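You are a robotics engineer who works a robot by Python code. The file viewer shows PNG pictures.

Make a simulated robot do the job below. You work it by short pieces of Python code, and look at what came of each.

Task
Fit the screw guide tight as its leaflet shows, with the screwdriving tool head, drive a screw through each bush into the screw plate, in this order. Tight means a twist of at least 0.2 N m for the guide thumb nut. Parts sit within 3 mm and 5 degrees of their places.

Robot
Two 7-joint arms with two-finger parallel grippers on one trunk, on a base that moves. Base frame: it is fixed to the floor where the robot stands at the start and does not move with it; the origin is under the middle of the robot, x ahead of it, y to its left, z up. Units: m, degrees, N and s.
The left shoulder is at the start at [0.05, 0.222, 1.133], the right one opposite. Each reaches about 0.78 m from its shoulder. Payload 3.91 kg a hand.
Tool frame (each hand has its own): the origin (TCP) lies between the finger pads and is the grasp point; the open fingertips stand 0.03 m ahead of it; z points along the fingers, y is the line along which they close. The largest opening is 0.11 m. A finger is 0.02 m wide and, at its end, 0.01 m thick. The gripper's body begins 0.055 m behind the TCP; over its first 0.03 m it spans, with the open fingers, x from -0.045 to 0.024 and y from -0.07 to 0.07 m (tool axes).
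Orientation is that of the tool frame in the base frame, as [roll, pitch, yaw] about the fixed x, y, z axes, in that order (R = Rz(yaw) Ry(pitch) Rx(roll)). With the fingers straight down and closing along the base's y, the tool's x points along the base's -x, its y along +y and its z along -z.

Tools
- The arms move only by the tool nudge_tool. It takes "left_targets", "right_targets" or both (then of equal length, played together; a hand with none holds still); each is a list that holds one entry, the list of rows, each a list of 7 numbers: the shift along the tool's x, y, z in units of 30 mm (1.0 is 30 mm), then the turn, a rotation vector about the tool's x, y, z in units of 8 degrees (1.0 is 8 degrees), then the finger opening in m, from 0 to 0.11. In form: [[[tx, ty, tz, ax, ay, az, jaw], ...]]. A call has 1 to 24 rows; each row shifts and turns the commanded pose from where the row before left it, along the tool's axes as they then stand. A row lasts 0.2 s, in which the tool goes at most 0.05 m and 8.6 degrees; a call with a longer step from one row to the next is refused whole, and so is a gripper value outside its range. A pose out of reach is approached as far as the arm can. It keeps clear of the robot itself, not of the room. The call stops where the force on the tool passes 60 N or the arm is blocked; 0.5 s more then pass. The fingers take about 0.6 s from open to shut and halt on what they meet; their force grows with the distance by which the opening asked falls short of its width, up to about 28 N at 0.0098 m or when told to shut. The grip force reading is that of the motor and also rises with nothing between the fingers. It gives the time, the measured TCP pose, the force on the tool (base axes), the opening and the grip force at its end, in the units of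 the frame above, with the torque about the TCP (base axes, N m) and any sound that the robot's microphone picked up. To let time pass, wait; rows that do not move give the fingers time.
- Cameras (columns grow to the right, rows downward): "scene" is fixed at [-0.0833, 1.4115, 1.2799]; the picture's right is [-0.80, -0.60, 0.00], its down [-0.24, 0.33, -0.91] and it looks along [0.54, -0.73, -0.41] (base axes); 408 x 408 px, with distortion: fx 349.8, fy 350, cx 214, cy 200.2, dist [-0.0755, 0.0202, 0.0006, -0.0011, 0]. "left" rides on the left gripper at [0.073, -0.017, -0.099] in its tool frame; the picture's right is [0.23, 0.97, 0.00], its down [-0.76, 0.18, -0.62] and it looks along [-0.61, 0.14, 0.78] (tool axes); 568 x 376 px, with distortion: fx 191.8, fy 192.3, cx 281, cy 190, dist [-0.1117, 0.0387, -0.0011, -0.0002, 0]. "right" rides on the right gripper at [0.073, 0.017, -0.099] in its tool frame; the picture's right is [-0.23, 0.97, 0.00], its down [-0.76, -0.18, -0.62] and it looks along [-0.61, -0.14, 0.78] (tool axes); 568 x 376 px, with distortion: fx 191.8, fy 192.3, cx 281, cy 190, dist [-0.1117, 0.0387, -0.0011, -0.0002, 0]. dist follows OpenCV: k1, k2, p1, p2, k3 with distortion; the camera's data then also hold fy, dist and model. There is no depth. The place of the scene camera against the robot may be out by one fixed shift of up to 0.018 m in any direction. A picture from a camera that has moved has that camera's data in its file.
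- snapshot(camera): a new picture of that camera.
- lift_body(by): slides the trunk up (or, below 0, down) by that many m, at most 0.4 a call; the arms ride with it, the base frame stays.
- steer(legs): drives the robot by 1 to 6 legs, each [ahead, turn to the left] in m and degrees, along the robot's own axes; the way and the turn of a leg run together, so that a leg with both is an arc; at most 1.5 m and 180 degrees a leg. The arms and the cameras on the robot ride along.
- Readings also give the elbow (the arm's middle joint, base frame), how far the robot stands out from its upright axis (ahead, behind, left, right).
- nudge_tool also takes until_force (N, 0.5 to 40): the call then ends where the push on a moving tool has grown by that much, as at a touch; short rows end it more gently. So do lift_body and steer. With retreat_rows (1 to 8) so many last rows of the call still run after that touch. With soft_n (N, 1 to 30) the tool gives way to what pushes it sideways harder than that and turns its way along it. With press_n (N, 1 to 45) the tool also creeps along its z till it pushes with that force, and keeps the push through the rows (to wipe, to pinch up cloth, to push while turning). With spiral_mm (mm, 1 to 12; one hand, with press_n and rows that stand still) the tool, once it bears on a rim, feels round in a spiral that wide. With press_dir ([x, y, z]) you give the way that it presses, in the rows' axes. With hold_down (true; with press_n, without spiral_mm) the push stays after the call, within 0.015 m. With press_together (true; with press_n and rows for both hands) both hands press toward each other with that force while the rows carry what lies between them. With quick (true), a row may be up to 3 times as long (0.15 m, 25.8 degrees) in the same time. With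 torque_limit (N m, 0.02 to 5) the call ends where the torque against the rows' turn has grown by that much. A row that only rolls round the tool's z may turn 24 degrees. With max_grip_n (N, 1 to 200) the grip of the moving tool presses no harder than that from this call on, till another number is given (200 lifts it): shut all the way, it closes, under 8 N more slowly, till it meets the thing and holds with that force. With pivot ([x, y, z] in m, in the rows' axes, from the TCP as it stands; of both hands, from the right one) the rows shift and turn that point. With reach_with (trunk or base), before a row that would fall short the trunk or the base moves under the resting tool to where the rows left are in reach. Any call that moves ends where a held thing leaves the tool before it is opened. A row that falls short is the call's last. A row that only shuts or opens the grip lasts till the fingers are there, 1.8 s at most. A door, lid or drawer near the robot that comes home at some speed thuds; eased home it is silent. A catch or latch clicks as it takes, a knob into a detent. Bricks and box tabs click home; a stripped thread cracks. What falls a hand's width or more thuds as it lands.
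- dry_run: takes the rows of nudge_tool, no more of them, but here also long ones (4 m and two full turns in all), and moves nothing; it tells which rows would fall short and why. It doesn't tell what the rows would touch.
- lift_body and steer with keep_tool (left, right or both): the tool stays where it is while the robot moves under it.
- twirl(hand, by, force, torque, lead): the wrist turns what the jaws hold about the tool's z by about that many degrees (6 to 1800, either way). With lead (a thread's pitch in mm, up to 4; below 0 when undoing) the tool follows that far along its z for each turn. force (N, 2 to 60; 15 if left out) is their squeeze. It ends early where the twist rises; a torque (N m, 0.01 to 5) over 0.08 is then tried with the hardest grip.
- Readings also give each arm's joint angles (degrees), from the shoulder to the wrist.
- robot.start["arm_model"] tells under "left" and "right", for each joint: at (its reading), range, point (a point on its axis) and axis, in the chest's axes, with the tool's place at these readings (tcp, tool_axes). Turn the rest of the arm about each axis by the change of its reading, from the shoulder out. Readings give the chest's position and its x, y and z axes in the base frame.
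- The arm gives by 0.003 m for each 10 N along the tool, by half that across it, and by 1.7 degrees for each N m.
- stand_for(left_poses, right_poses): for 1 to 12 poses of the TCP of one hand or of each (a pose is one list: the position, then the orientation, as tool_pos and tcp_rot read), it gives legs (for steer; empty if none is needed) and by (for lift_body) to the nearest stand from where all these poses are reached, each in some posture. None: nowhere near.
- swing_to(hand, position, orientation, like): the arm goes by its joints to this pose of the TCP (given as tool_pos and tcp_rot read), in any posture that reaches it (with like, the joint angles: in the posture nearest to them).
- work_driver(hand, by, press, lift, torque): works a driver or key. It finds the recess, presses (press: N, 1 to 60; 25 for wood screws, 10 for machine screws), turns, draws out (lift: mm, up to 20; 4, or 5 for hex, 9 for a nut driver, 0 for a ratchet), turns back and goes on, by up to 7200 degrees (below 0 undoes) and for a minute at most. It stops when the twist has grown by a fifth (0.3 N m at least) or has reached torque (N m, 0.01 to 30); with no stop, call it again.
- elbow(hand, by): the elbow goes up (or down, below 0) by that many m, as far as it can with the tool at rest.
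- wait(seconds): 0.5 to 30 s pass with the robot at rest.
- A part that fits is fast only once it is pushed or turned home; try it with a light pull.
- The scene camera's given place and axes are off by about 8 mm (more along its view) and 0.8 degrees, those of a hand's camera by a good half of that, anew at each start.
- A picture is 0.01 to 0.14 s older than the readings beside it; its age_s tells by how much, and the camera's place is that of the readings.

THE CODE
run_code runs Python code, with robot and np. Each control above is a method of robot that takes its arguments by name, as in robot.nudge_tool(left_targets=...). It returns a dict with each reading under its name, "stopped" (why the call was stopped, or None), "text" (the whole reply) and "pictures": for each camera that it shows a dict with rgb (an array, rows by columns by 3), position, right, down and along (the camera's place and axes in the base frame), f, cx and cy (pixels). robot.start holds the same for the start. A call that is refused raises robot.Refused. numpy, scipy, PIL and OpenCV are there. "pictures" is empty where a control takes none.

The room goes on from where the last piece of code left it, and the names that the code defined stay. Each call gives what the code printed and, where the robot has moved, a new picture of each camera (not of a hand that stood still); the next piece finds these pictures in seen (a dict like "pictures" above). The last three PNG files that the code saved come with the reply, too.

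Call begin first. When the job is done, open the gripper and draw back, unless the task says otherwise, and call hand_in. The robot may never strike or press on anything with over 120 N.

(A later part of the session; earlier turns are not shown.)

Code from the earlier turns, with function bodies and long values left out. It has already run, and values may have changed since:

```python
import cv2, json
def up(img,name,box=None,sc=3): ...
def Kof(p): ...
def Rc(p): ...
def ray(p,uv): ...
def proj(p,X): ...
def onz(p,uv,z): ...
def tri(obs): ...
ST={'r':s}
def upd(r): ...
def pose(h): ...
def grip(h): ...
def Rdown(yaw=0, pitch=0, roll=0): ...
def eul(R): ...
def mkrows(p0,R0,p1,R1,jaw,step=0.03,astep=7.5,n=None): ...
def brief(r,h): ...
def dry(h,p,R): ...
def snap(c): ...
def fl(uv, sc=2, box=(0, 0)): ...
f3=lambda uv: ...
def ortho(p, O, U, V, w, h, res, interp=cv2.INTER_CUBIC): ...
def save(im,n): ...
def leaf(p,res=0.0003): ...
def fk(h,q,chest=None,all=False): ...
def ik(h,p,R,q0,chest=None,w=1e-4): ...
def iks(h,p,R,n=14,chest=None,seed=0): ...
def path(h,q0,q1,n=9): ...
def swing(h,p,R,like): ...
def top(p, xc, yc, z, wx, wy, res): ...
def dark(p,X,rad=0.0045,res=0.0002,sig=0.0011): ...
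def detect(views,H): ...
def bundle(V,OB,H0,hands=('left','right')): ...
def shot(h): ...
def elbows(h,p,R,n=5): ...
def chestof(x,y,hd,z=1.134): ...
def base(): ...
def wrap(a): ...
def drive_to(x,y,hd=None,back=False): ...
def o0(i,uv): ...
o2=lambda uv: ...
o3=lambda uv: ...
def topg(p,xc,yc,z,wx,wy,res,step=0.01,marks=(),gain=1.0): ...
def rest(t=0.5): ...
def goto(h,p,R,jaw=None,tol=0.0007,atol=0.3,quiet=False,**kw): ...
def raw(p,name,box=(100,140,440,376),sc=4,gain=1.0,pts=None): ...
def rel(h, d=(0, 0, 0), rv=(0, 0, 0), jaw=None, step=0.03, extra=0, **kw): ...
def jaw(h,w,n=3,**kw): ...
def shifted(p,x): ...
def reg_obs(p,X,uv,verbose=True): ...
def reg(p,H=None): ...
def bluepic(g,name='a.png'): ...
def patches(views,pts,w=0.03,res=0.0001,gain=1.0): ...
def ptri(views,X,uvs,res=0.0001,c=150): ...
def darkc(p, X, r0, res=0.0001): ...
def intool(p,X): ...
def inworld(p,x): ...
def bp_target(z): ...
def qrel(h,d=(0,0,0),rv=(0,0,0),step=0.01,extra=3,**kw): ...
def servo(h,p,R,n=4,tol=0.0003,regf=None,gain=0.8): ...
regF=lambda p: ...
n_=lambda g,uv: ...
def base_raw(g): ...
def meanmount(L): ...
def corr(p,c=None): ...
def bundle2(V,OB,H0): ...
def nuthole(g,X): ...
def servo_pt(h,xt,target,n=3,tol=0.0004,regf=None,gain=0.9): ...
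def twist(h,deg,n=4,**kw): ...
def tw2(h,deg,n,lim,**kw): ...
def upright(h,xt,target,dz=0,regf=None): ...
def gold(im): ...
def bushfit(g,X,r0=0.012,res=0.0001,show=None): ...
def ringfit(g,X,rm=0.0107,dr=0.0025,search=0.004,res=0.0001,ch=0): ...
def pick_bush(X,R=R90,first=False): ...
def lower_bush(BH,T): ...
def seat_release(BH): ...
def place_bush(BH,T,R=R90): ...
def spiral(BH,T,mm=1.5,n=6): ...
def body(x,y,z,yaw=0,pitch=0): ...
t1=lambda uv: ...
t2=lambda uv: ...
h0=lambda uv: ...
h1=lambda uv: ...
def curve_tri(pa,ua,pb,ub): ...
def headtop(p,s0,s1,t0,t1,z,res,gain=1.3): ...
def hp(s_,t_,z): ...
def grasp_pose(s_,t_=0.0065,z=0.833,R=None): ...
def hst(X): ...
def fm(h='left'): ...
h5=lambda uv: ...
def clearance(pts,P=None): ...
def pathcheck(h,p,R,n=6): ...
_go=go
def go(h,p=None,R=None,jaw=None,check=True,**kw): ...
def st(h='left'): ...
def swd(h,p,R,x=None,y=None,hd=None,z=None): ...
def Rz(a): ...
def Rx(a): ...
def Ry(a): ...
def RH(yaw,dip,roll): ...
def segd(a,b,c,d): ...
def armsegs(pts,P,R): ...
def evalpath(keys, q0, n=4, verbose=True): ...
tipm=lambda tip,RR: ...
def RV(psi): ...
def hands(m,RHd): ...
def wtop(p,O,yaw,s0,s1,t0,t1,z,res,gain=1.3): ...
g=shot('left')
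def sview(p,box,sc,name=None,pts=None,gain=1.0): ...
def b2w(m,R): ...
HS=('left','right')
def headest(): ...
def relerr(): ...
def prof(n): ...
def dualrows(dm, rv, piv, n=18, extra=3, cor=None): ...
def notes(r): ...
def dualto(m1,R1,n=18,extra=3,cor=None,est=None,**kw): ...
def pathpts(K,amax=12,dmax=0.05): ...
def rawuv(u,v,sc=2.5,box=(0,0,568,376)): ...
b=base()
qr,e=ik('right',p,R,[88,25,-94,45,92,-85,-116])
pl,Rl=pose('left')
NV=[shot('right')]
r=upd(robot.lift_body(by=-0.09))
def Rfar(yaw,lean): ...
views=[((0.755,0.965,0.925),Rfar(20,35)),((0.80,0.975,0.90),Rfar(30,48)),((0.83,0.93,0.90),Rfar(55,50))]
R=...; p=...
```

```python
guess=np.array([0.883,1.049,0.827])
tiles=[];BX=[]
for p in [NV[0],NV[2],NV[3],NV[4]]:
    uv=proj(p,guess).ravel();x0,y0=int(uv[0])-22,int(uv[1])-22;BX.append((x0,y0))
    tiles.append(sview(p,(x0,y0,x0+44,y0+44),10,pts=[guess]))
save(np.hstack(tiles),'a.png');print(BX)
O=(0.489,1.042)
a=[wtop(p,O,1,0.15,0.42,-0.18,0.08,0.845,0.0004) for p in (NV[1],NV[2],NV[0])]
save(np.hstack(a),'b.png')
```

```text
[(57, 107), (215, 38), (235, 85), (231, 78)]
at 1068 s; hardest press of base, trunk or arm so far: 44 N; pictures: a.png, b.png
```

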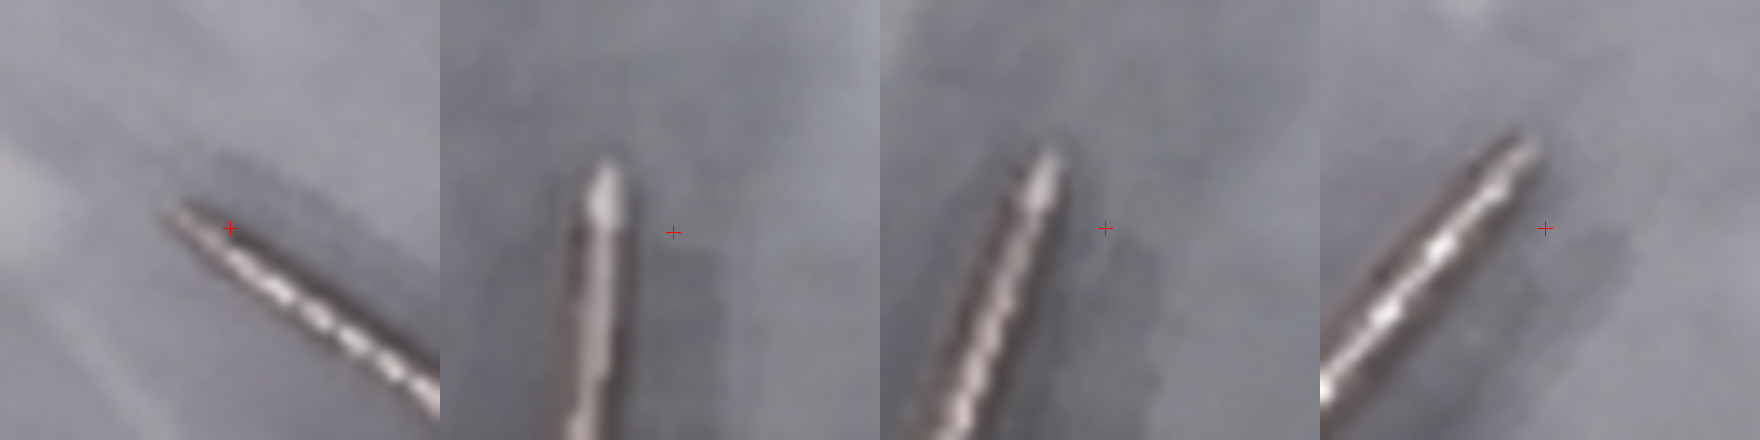

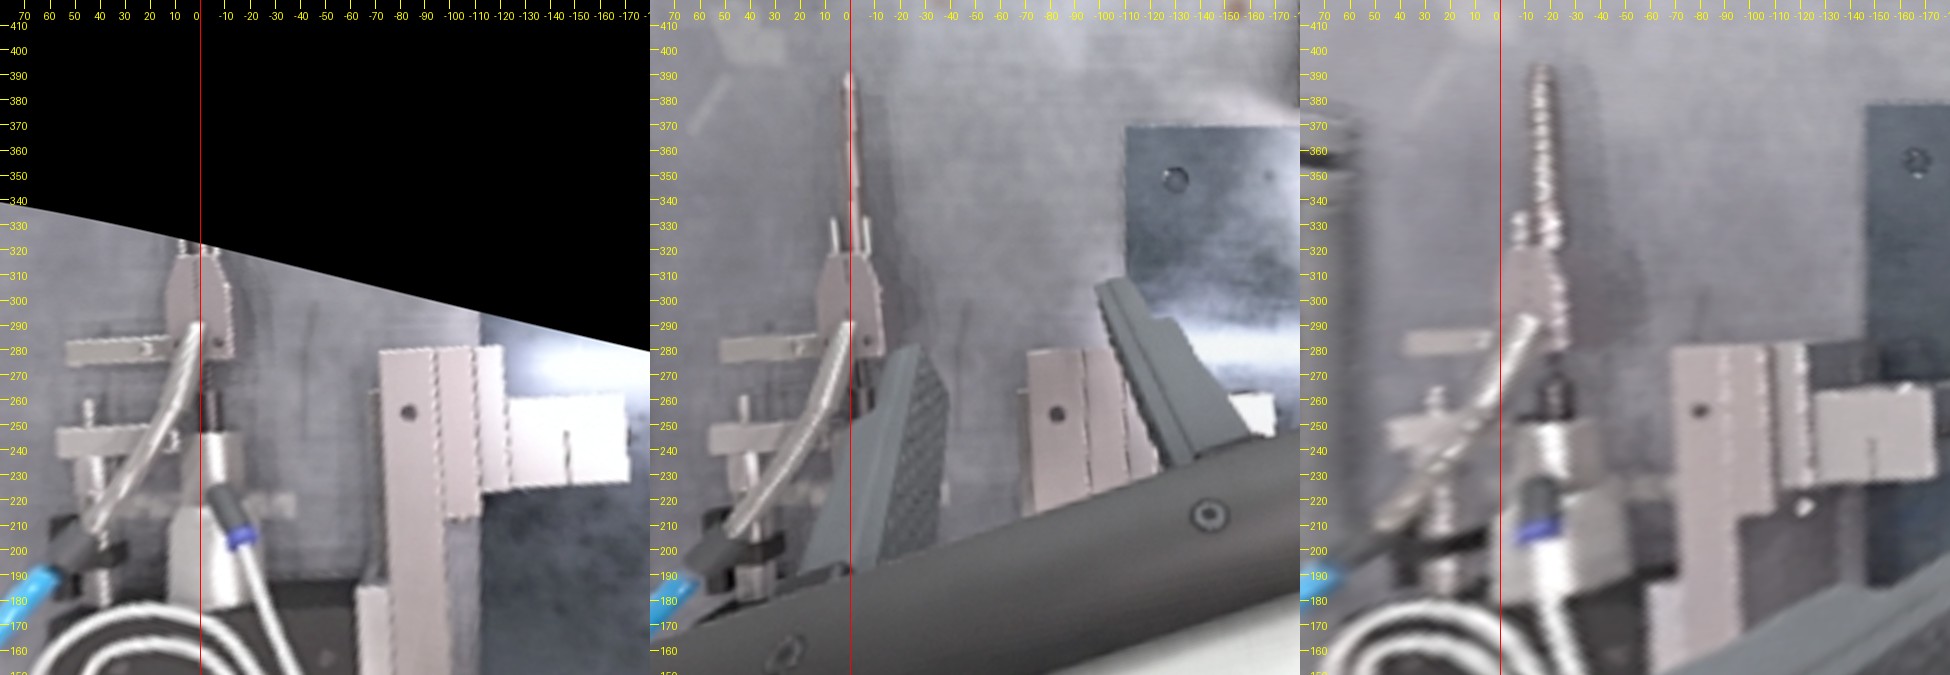

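```python
pk=[(165,209),(608-440,157),(1054-880,147),(1538-1320,139)]
obs=[(p,np.array([bx[0]+(u+0.5)/10-0.5,bx[1]+(v+0.5)/10-0.5])) for p,bx,(u,v) in zip([NV[0],NV[2],NV[3],NV[4]],BX,pk)]
TIPW,e=tri(obs);print('tip',TIPW.round(4),e)
def wt2w(O,yaw,s1,t1,res,u,v,z):
    ax=np.array([np.cos(np.radians(yaw)),np.sin(np.radians(yaw)),0]);ay=np.array([-ax[1],ax[0],0])
    return np.array([O[0],O[1],z])+ax*(s1-v*res)+ay*(t1-u*res)
def triw(ps,uvs,O,yaw,s1,t1,res,z): return tri([(p,proj(p,wt2w(O,yaw,s1,t1,res,u,v,z)).ravel()) for p,(u,v) in zip(ps,uvs)])
HOLEW,e=triw((NV[1],NV[2],NV[0]),[(409,413),(1057-650,414),(1700-1300,410)],O,1,0.42,0.08,0.0004,0.845);print('bar hole',HOLEW.round(4),e)
go('right',(0.78,0.95,0.925),Rfar(25,38),step=0.02,quiet=True);
go('right',(0.69,0.965,0.925),Rfar(2,0),step=0.02,quiet=True,jaw=0.045);st('right');NV.append(shot('right'))
go('right',(0.69,0.967,0.893),Rfar(2,0),step=0.01,quiet=True,until_force=5);st('right');NV.append(shot('right'))
print(ST['r']['right_joint angles'])
save(np.hstack([wtop(p,O,2,0.08,0.30,-0.14,0.01,0.846,0.00025) for p in (NV[1],NV[-2],NV[-1])]),'a.png')
```

```text
tip [0.8929 1.0609 0.8234] [array([-1.3,  0.1]), array([-0.4,  0.7]), array([0.5, 0.5]), array([0.6, 0.3])]
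bar hole [0.7457 0.9631 0.8485] [array([-0.5, -0.4]), array([ 0.4, -0.6]), array([0.5, 0.4])]
r [0.6896 0.9647 0.9264] [179.9, 0.0, 2.3] F [ 0.1 -0.1  0.2] M [-0.01, 0.02, 0.02] w 0.0448 elb [0.52 0.73 1.13] clr 0.172
r [0.6913 0.9662 0.8919] [-179.7, 0.3, 2.2] F [ 0.4 -0.1 -1.5] M [-0.02, -0.01, -0.01] w 0.0448 elb [0.52 0.73 1.11] clr 0.171
[86.6, 17.8, -96.1, 30.1, 94.8, -83.6, -125.1]
at 1074 s; hardest press of base, trunk or arm so far: 44 N; pictures: scene, right, a.png
```

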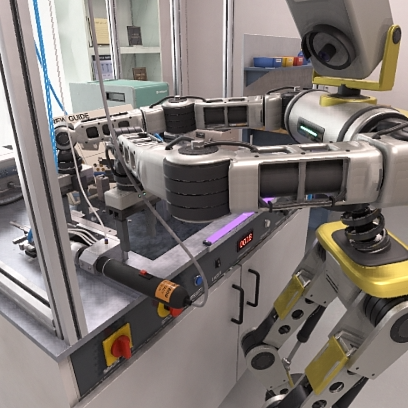

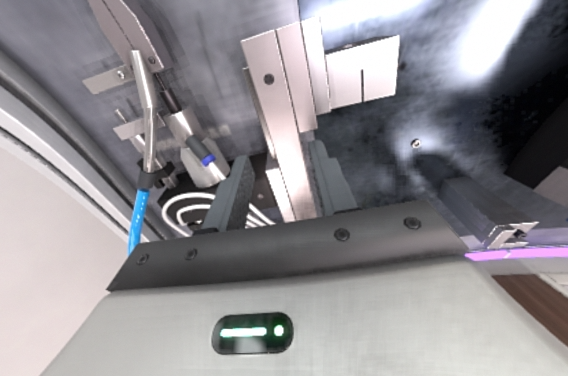

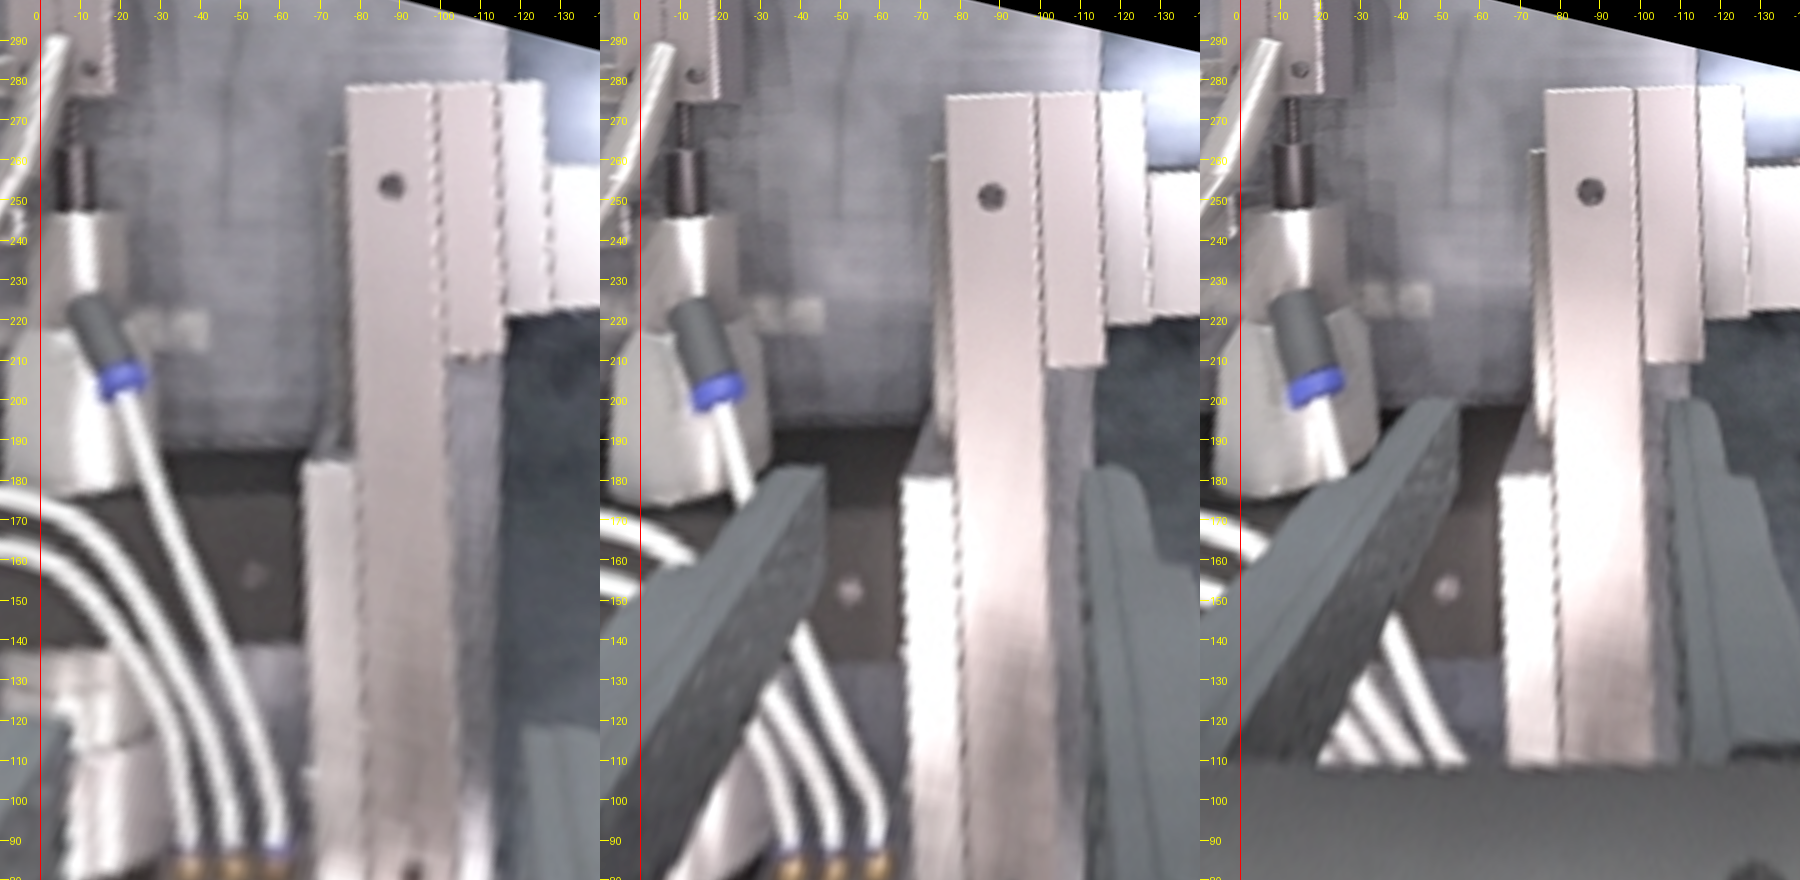

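```python
r=upd(robot.lift_body(by=-0.05,keep_tool='both'));print(r['chest position'],notes(r));st();st('right')
PR=wt2w(O,2,0.194,-0.086,0,0,0,0.885);print(PR)
go('right',PR,Rfar(3.3,0),step=0.005,quiet=True,until_force=5);st('right')
go('left',(0.455,1.03,0.905),Rdown(3.3),step=0.015,quiet=True,jaw=0.06);st();LV=[shot('left')]
go('left',(0.487,1.038,0.893),Rdown(3.3),step=0.01,quiet=True,until_force=6);st();LV.append(shot('left'))
save(np.hstack([wtop(p,(0.489,1.042),3.3,-0.13,0.05,-0.09,0.05,0.825,0.00022) for p in LV]),'a.png')
g=shot('right');save(wtop(g,PR,3.3,-0.06,0.09,-0.05,0.09,0.848,0.0002),'b.png')
```

```text
[0.0714, 0.7047, 1.0788] []
l [0.4283 0.9869 0.9174] [-179.5, 0.2, -178.7] F [-0.4 -0.2  0.1] M [-0.03, 0.01, 0.01] w 0.0654 elb [0.17 1.11 1.1 ] clr 0.090
r [0.6917 0.967  0.8917] [-179.9, 0.2, 2.3] F [ 0.1 -0.3  0.3] M [0.0, 0.04, -0.02] w 0.0448 elb [0.52 0.73 1.09] clr 0.170
[0.6859 0.9628 0.885 ]
r [0.6859 0.9626 0.8841] [-179.7, 0.2, 2.8] F [ 0.3  0.  -0.2] M [0.0, 0.04, -0.02] w 0.0448 elb [0.53 0.72 1.09] clr 0.178
l [0.456  1.028  0.9024] [-179.6, -0.3, -177.1] F [-1.  -0.3  0. ] M [0.03, 0.01, -0.02] w 0.0594 elb [0.18 1.09 1.09] clr 0.063
left t 1080.9 pos [0.4862, 1.0402, 0.8955] rot [179.7, -0.2, -176.7] F [0.3, -0.3, -0.5] M [0.0, 0.01, 0.04] w 0.0594 gf 0.2 stop: None
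    left joints allow a turn about the tool's z of: [180.0, -160.0] | the left forearm leant on something, up to 4 N | hardest press of base, trunk or arm so far: 44 N | stops so far: 4
Traceback (most recent call last):
  File "code136", line 5, in <module>
    go('left',(0.487,1.038,0.893),Rdown(3.3),step=0.01,quiet=True,until_force=6);st();LV.append(shot('left'))
    ~~^^^^^^^^^^^^^^^^^^^^^^^^^^^^^^^^^^^^^^^^^^^^^^^^^^^^^^^^^^^^^^^^^^^^^^^^^^
  File "code97", line 24, in go
    if 'leant' in r['text'] or 'blocked' in r['text']: brief(r,h);raise RuntimeError('arm contact')
                                                                  ^^^^^^^^^^^^^^^^^^^^^^^^^^^^^^^^^
RuntimeError: arm contact
at 1081 s; hardest press of base, trunk or arm so far: 44 N; pictures: scene, right, left
```

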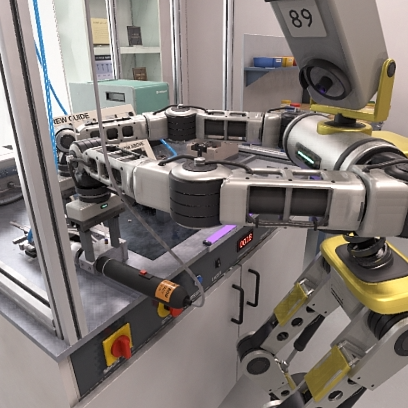

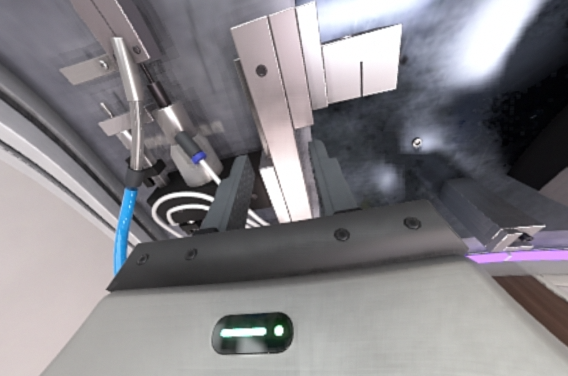

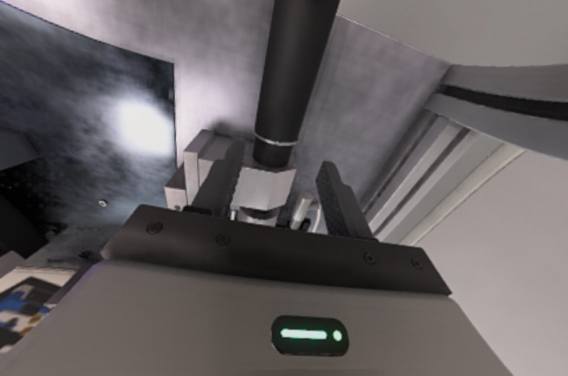

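```python
import re
def lean(r):
    m=re.findall(r'leant on something, up to (\d+)',r['text']);return max([int(x) for x in m]+[0])
def go(h,p=None,R=None,jaw=None,check=True,**kw):
    p0,R0=pose(h);p=p0 if p is None else np.array(p,float);R=R0 if R is None else R
    if check:
        c=pathcheck(h,p,R)
        if c[1:].min()<min(0.02,c[0]): raise RuntimeError('post clearance %s'%c)
    r=_go(h,p,R,jaw,**kw)
    if lean(r): print('lean',lean(r))
    if lean(r)>9 or 'blocked' in r['text']: brief(r,h);raise RuntimeError('arm contact')
    return r
st();LV.append(shot('left'))
save(np.hstack([wtop(p,(0.489,1.042),3.3,-0.13,0.05,-0.09,0.05,0.825,0.00022) for p in LV]),'a.png')
g=shot('right');save(wtop(g,PR,3.3,-0.06,0.09,-0.05,0.09,0.848,0.0002),'b.png')
```

```text
l [0.4862 1.0402 0.8955] [179.7, -0.2, -176.7] F [ 0.3 -0.3 -0.5] M [0.0, 0.01, 0.04] w 0.0594 elb [0.2  1.06 1.08] clr 0.066
at 1081 s; hardest press of base, trunk or arm so far: 44 N; pictures: a.png, b.png
```

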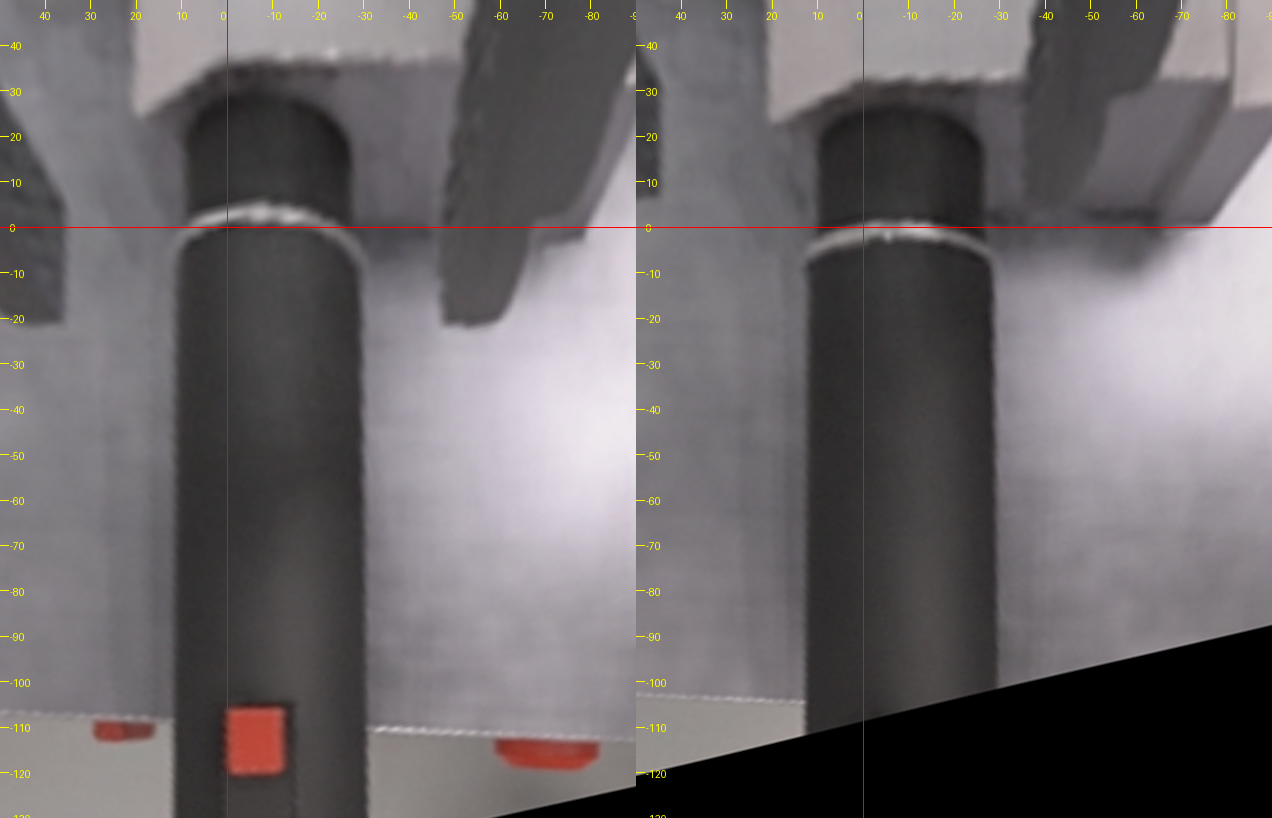

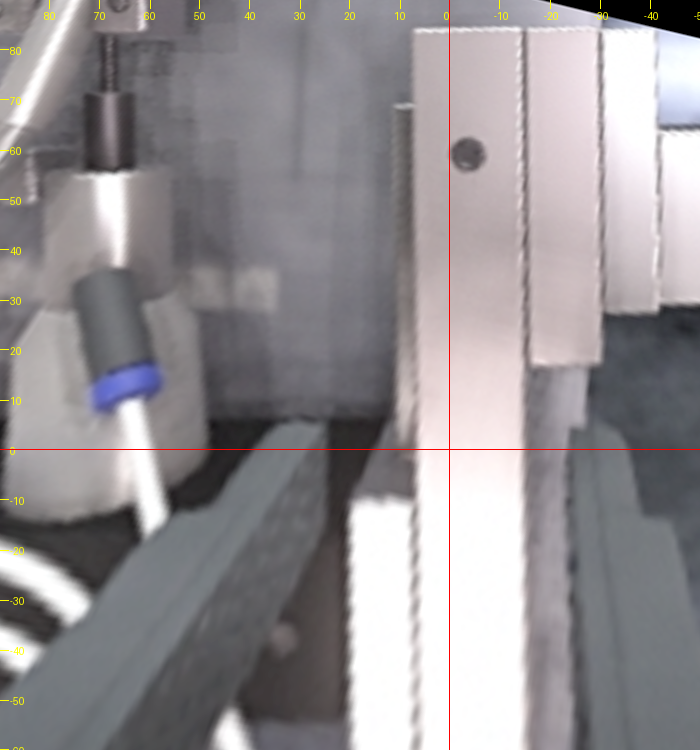

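```python
HY=3.3;ax=Rz(HY)[:,0];ay=Rz(HY)[:,1]
PR2=PR+ax*0.0025-ay*0.0005;PL2=np.array([0.4928,1.0335,0.885])
go('right',PR2,Rfar(HY,0),step=0.005,quiet=True);go('right',[PR2[0],PR2[1],0.837],Rfar(HY,0),step=0.005,quiet=True,until_force=4);st('right')
go('left',PL2,Rdown(HY),step=0.005,quiet=True);go('left',[PL2[0],PL2[1],0.837],Rdown(HY),step=0.005,quiet=True,until_force=4);st()
gl=shot('left');gr=shot('right')
save(np.hstack([raw(gl,None,box=(160,100,440,330),sc=3,gain=1.3),sview(gr,(150,40,430,270),3)]),'a.png')
```

```text
r [0.6876 0.963  0.8365] [179.8, -0.1, 3.3] F [-0.1  0.  -0.6] M [0.03, 0.0, 0.01] w 0.0448 elb [0.52 0.73 1.06] clr 0.176
l [0.4945 1.0349 0.8363] [-179.9, 0.1, -176.5] F [-0.2 -0.1  0.3] M [0.01, 0.02, -0.01] w 0.0594 elb [0.21 1.04 1.05] clr 0.074
at 1087 s; hardest press of base, trunk or arm so far: 44 N; pictures: scene, right, left, a.png
```

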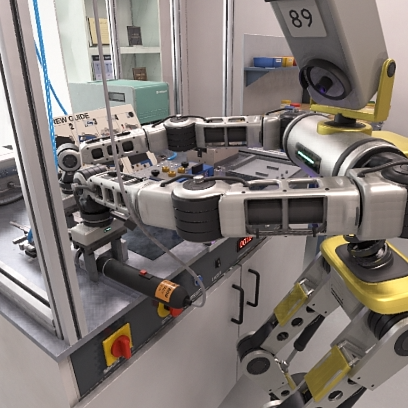

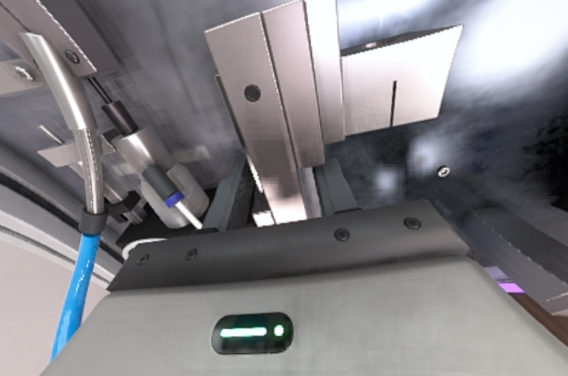

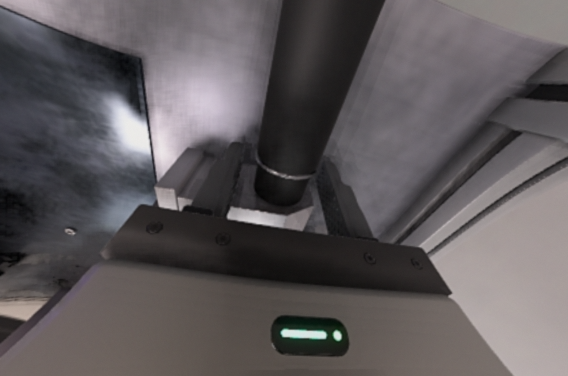

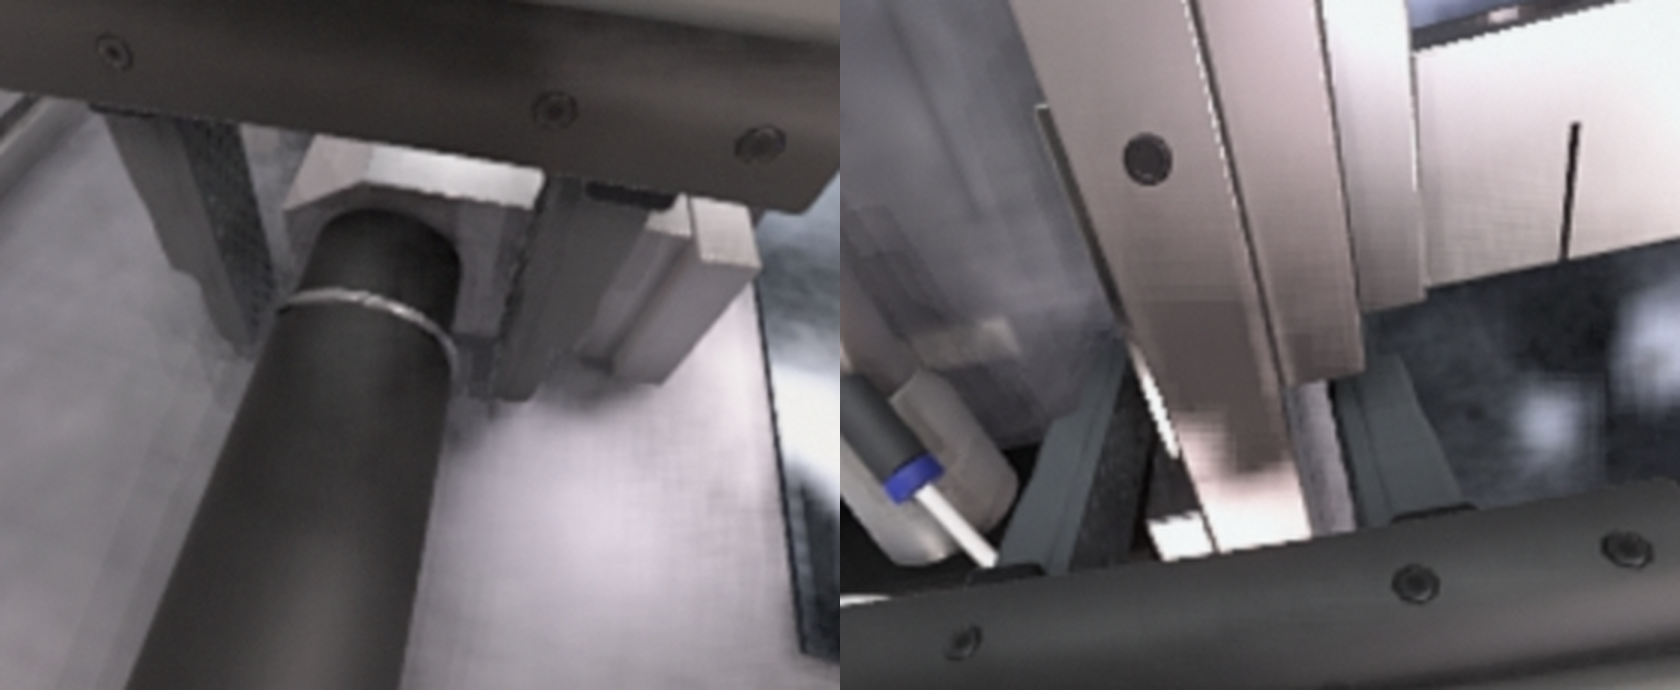

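```python
GL0,GR0=gl,gr
jaw('right',0.0,n=5);jaw('left',0.0,n=5)
r=upd(robot.wait(seconds=0.6));st();st('right')
gl=shot('left');gr=shot('right')
def both(name='a.png',ref=None):
    gl=shot('left');gr=shot('right')
    row=lambda a,b:np.hstack([raw(a,None,box=(160,100,440,300),sc=3,gain=1.3),sview(b,(150,40,430,240),3)])
    save(row(gl,gr) if ref is None else np.vstack([row(*ref),row(gl,gr)]),name);return gl,gr
GRIP0=both(ref=(GL0,GR0))
```

```text
right t 1088.8 pos [0.6881, 0.9633, 0.837] rot [-180.0, -0.1, 3.6] F [-2.2, -2.0, -0.7] M [0.09, -0.03, 0.12] w 0.0288 gf 28.0 stop: None
    right joints allow a turn about the tool's z of: [290.0, -40.0] | hardest press of base, trunk or arm so far: 44 N | stops so far: 4
left t 1090.2 pos [0.4943, 1.0345, 0.8367] rot [-179.9, 0.2, -176.6] F [1.1, -0.4, -0.1] M [-0.07, 0.04, -0.02] w 0.0375 gf 27.9 stop: None
    left joints allow a turn about the tool's z of: [180.0, -160.0] | hardest press of base, trunk or arm so far: 44 N | stops so far: 4
l [0.4943 1.0345 0.8367] [-179.9, 0.2, -176.5] F [1.  0.3 0.1] M [-0.01, -0.07, 0.02] w 0.0375 elb [0.2  1.05 1.05] clr 0.074
r [0.6881 0.9634 0.837 ] [-180.0, -0.1, 3.6] F [-2.3 -1.7  0.3] M [0.14, -0.02, 0.15] w 0.0288 elb [0.53 0.73 1.06] clr 0.176
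at 1091 s; hardest press of base, trunk or arm so far: 44 N; pictures: scene, right, left, a.png
```

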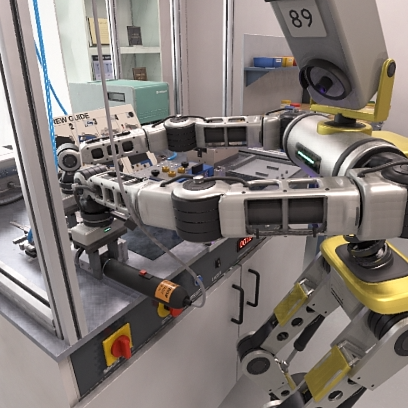

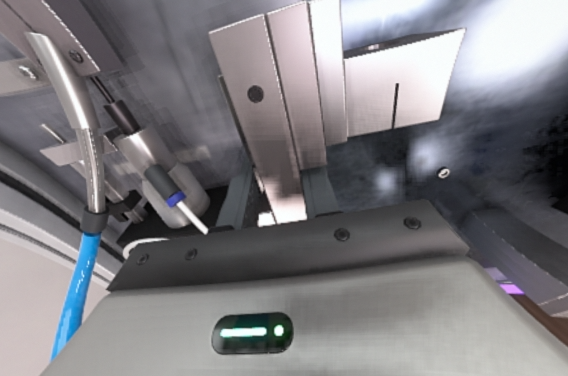

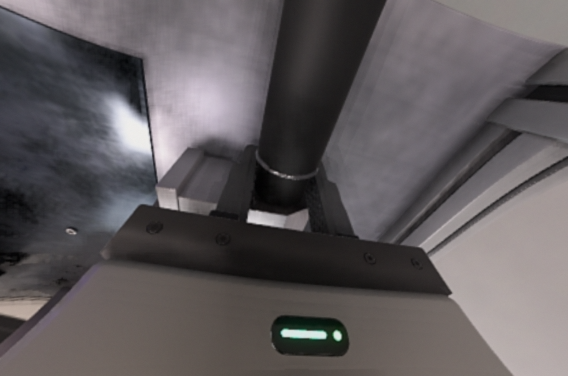

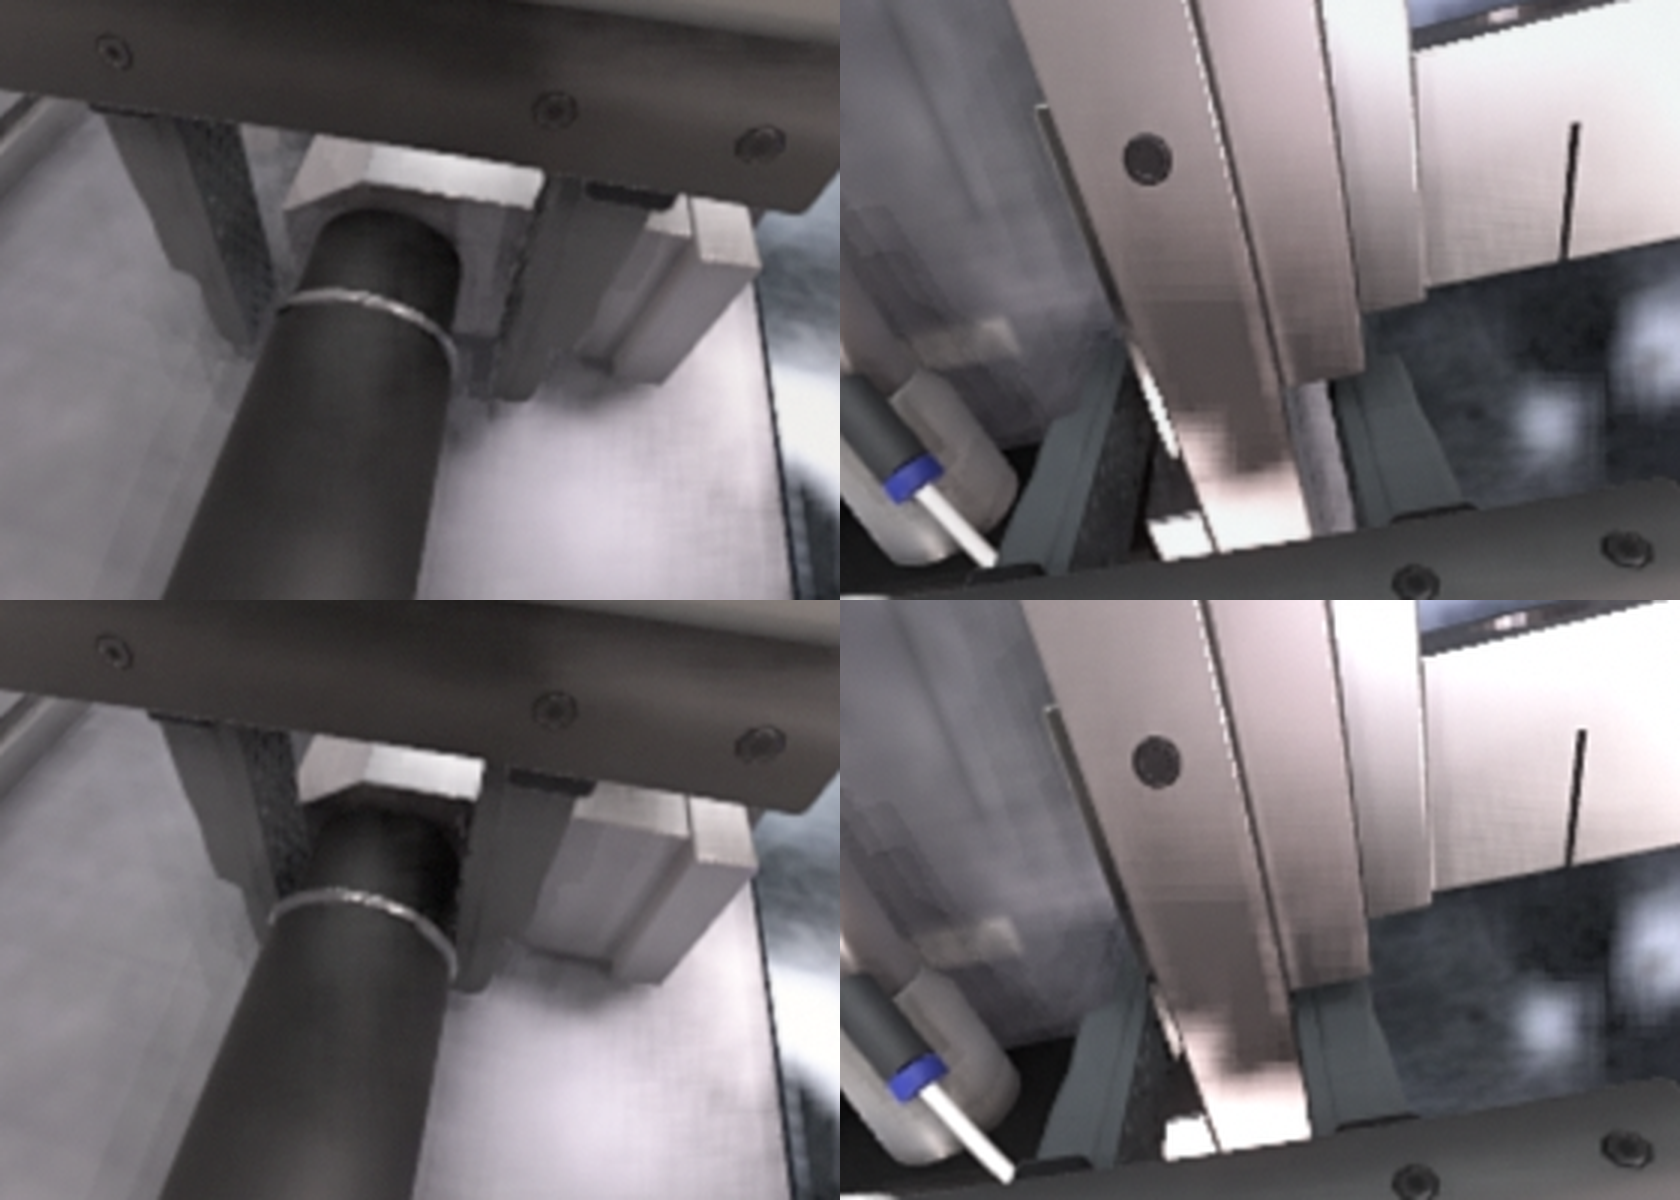

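```python
RH0=Rz(3.4);pl,Rl=pose('left');pr,Rr=pose('right')
HO2=pl-RH0@np.array([-0.078,0.088,pl[2]-0.8])
GRP={'left':RH0.T@(pl-HO2),'right':RH0.T@(pr-HO2)};MID=(GRP['left']+GRP['right'])/2
RGR={'left':RH0.T@Rl,'right':RH0.T@Rr}
TIPH=RH0.T@(TIPW-HO2);print(GRP,'tip',TIPH,'HO2',HO2)
PICK=dict(pl=pl,Rl=Rl,pr=pr,Rr=Rr,base=base(),q=(ST['r']['left_joint angles'],ST['r']['right_joint angles']),cz=ST['r']['chest position'][2],head=headest())
def wr(h):
    r=ST['r'];return np.array(r.get(h+'_mean force',r[h+'_force']),float),np.array(r[h+'_moment'],float)
def rep(tag=''):
    m,R=headest();r=ST['r'];s=tag+' '
    Ft=np.zeros(3);Mt=np.zeros(3)
    for h in HS:
        F,M=wr(h);s+='%s F%s M%s w%.1f | '%(h[0],np.round(R.T@F,1),np.round(R.T@M,2),r[h+'_grip_width']*1e3);Ft+=F;Mt+=M+np.cross(pose(h)[0]-m,F)
    c=np.cross(Ft,Mt)/(Ft@Ft+1e-9)
    print(s+'tot',Ft.round(1),'com',((R.T@c+MID)*1e3).round(0),'tip',(m+R@(TIPH-MID)).round(4),'rel',*relerr(),r['stopped'] or '',notes(r) or '')
np.set_printoptions(suppress=True,linewidth=250)
for i in range(5):
    r=upd(robot.nudge_tool(**dualrows([0,0,0.003],[0,0,0],headest()[0],n=3,extra=4)));rep(str(i))
G1=both(ref=GRIP0)
```

```text
{'left': array([-0.078 ,  0.088 ,  0.0367]), 'right': array([0.1112, 0.0055, 0.037 ])} tip [0.3215 0.0907 0.0234] HO2 [0.5774 0.9513 0.8   ]
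0 l F[-1.2  0.2 -5.1] M[ 0.02 -0.07  0.02] w37.5 | r F[-1.4 -2.6 -4.5] M[ 0.18 -0.05  0.22] w28.8 | tot [-2.5 -2.6 -9.6] com [ 1. 30. 45.] tip [0.8928 1.0612 0.8231] rel [-0.1 -0.2  0.2] [ 0.  -0.1  0.1]  
1 l F[ -2.2   0.3 -11.9] M[-0.04 -0.07 -0.12] w37.5 | r F[  0.1  -0.3 -13.3] M[ 0.22 -0.04  0.09] w28.8 | tot [ -2.1  -0.2 -25.2] com [18. 38. 37.] tip [0.8939 1.0601 0.8233] rel [ 0.3  0.3 -0.2] [-0.  -0.   0.1]  
2 l F[ -1.    1.4 -16. ] M[-0.11 -0.14 -0.13] w37.5 | r F[  1.6  -0.4 -17.1] M[-0.27  0.16 -0.02] w28.8 | tot [  0.4   0.8 -33.2] com [20. 57. 37.] tip [0.8941 1.0593 0.8242] rel [0.6 0.9 0.5] [-0.4  0.2 -0.2]  
3 l F[ -2.    1.6 -16.3] M[-0.09 -0.17 -0.1 ] w37.5 | r F[  2.4  -1.  -17.6] M[-0.28  0.13  0.04] w28.8 | tot [  0.3   0.3 -33.9] com [19. 56. 37.] tip [0.8946 1.0607 0.8265] rel [-0.1 -1.4  1. ] [-0.6  0.2 -0.1]  
4 l F[ -2.2   2.  -16.7] M[-0.07 -0.16 -0.09] w37.5 | r F[  2.8  -1.4 -17.4] M[-0.29  0.1   0.06] w28.8 | tot [  0.5   0.3 -34.2] com [17. 56. 37.] tip [0.8945 1.0592 0.8295] rel [ 1.1 -0.  -0.8] [-0.7  0.2 -0.1]
at 1098 s; hardest press of base, trunk or arm so far: 44 N; pictures: scene, right, left, a.png
```

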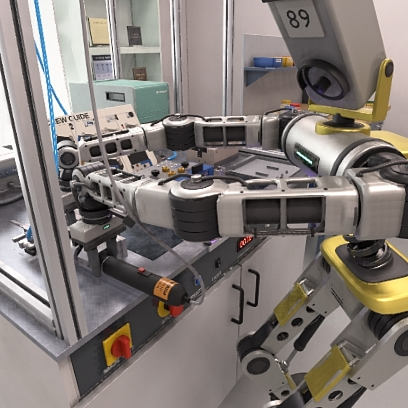

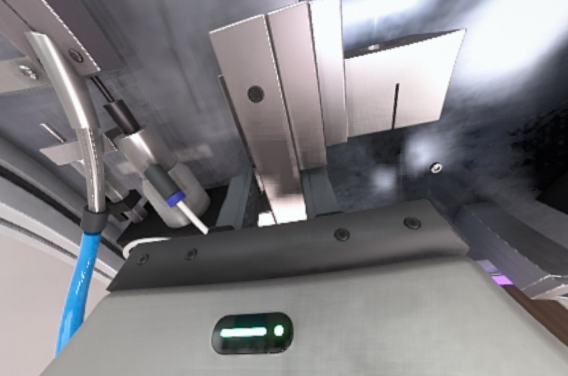

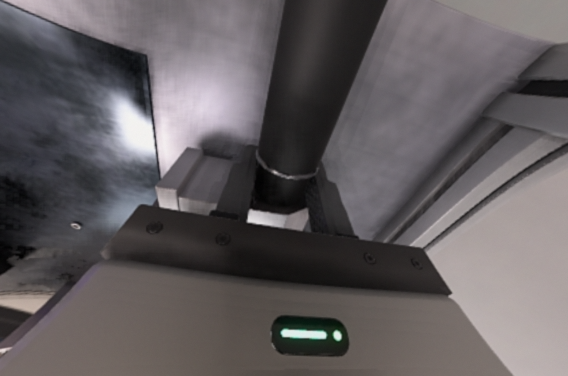

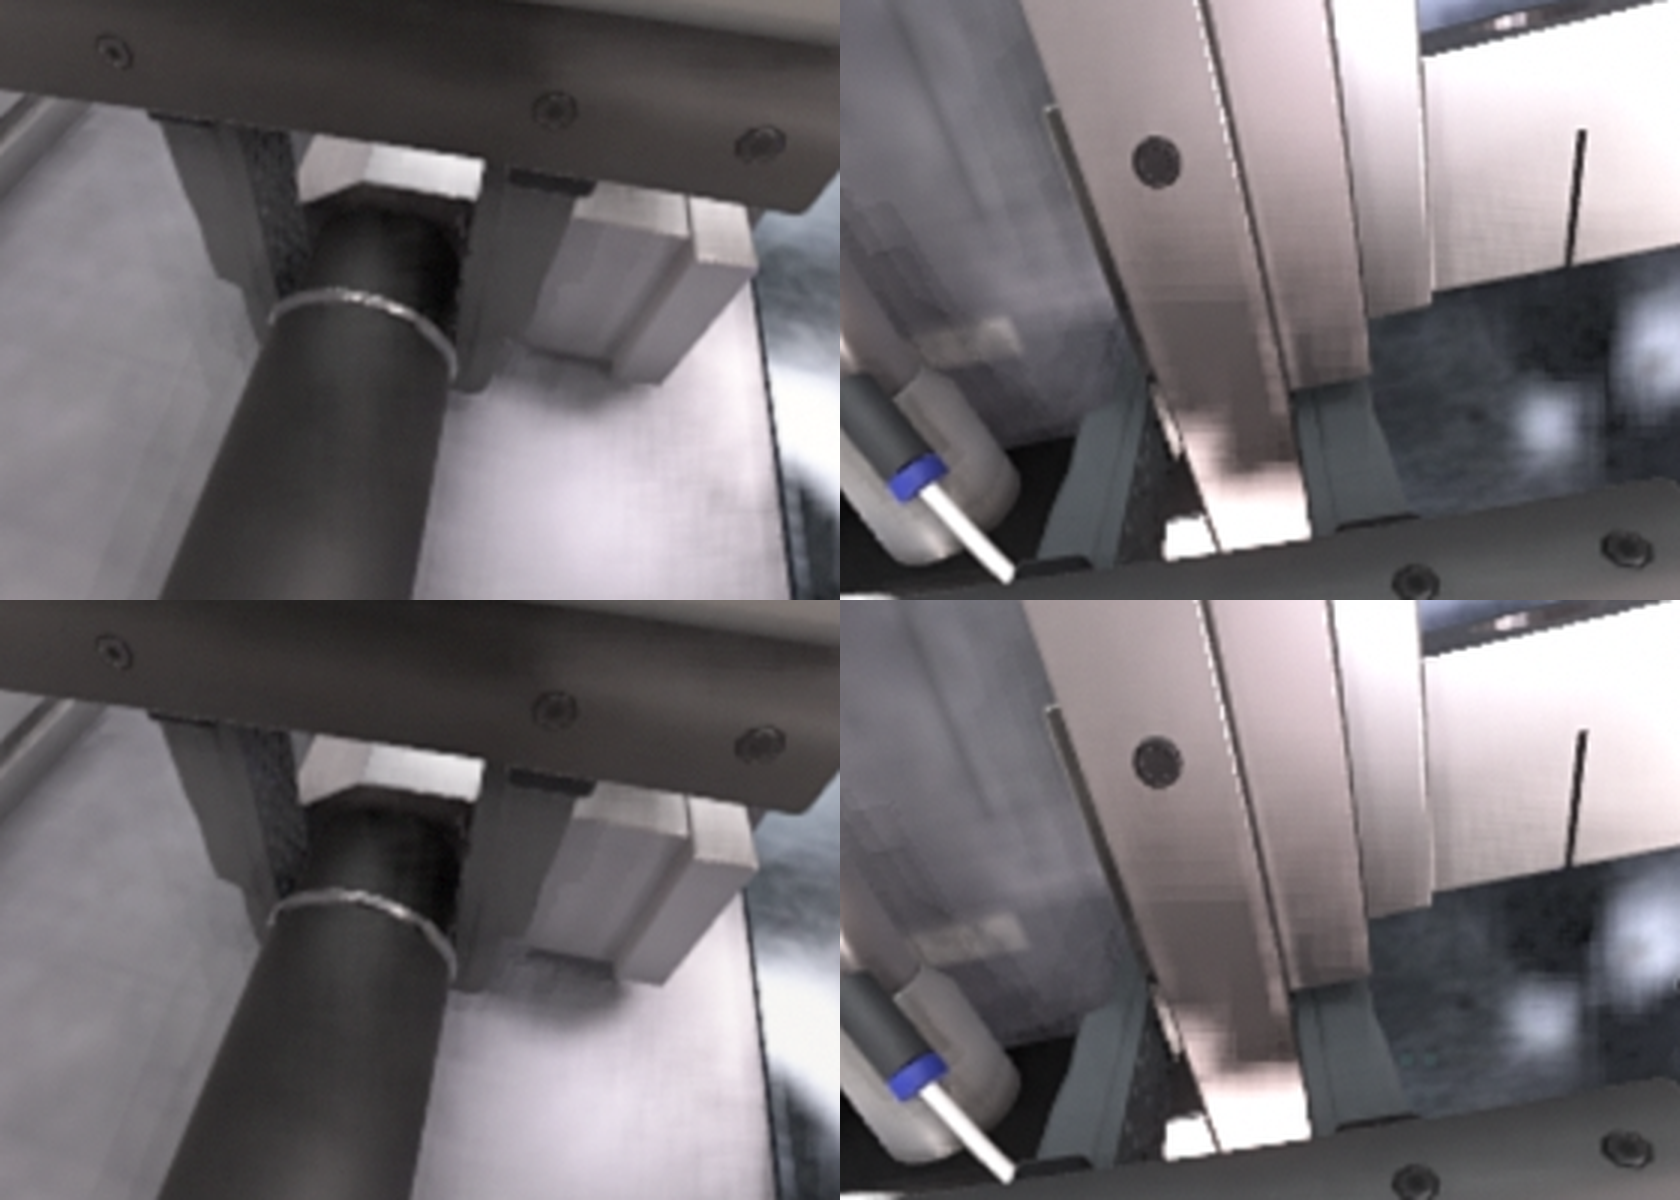

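```python
def gray(p): return cv2.cvtColor(p['rgb'],cv2.COLOR_RGB2GRAY).astype('f4')
def tmatch(ref,cur,box,rad=22):
    f=lambda g:cv2.GaussianBlur(np.log(g+12),(0,0),0.8)-cv2.GaussianBlur(np.log(g+12),(0,0),3)
    A=f(gray(ref));B=f(gray(cur));x0,y0,x1,y1=box
    T=A[y0:y1,x0:x1];W=B[y0-rad:y1+rad,x0-rad:x1+rad]
    C=cv2.matchTemplate(W,T,cv2.TM_CCOEFF_NORMED);j,i=np.unravel_index(C.argmax(),C.shape)
    sub=lambda a,b,c:0.5*(a-c)/(a-2*b+c)
    dx=sub(*C[j,i-1:i+2]) if 0<i<C.shape[1]-1 else 0;dy=sub(*C[j-1:j+2,i]) if 0<j<C.shape[0]-1 else 0
    return np.array([i+dx-rad,j+dy-rad,C.max()]).round(2)
def slip(show=None):
    gl=shot('left');gr=shot('right')
    print('   slip px: ring',tmatch(GRIP0[0],gl,(262,160,312,184)),'hole',tmatch(GRIP0[1],gr,(243,81,269,106)),'slit',tmatch(GRIP0[1],gr,(384,74,410,112)))
    if show:
        row=lambda a,b:np.hstack([raw(a,None,box=(160,100,440,300),sc=2.5,gain=1.3),sview(b,(150,40,430,240),2.5)])
        save(np.vstack([row(*GRIP0),row(gl,gr)]),show)
    return gl,gr
def balance(gain=0.6,share=0.5,lim=0.0015):
    pl,pr=pose('left')[0],pose('right')[0];u=(pr-pl)/np.linalg.norm(pr-pl)
    (Fl,Ml),(Fr,Mr)=wr('left'),wr('right');tot=(Fl+Fr)@u
    e=Fr@u-share*tot;e=np.sign(e)*max(0,abs(e)-0.8)
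    d=np.clip(e*0.00017*gain*1.2,-lim,lim)
    Mu=(Ml+Mr)@u;cor={}
    for h,M,sh,sg in (('left',Ml,0.25,-1),('right',Mr,0.75,1)):
        eM=M-sh*Mu*u;n=np.linalg.norm(eM);eM=eM*max(0,n-0.06)/(n+1e-9)
        cor[h]=(sg*d*u,np.radians(np.clip(eM*1.7*gain,-0.5,0.5)))
    return cor
slip()
r=upd(robot.nudge_tool(**dualrows([0,0,0.012],[0,0,0],headest()[0],n=6,extra=4,cor=balance())));rep('a')
r=upd(robot.lift_body(by=0.03));rep('b');print(r['t'],r['chest position'])
r=upd(robot.wait(seconds=2));rep('c');slip('a.png');
```

```text
slip px: ring [ 0.05 -0.08  0.95] hole [0.11 0.12 0.98] slit [0.09 1.03 0.99]
a l F[ -3.2   1.8 -18.1] M[ 0.04 -0.12 -0.07] w37.6 | r F[  3.7  -1.2 -16.4] M[-0.3   0.16  0.07] w28.8 | tot [  0.2   0.3 -34.5] com [13. 56. 37.] tip [0.8941 1.059  0.8474] rel [ 0.4 -1.1  0.7] [-1.1  0.4 -0.3]  
b l F[ -1.2   0.6 -17.9] M[-0.01 -0.13 -0.06] w37.6 | r F[  2.7  -0.9 -16.1] M[-0.27  0.19  0.01] w28.8 | tot [  1.4  -0.5 -34. ] com [13. 57. 37.] tip [0.8947 1.0595 0.8748] rel [-0.9 -2.9 -2.2] [-1.   0.4 -0.3]  
1101.4 [0.0749, 0.7064, 1.1031]
c l F[ -2.6   1.5 -18.3] M[ 0.05 -0.16 -0.05] w37.6 | r F[  2.9  -1.  -16.5] M[-0.3   0.16  0.01] w28.8 | tot [  0.1   0.1 -34.8] com [12. 56. 37.] tip [0.8949 1.0586 0.8769] rel [ 0.3 -1.1  1. ] [-1.   0.4 -0.3]  
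   slip px: ring [ 0.11 -0.11  0.92] hole [0.1  0.08 0.98] slit [0.04 0.61 0.99]
at 1104 s; hardest press of base, trunk or arm so far: 44 N; pictures: scene, right, left, a.png
```

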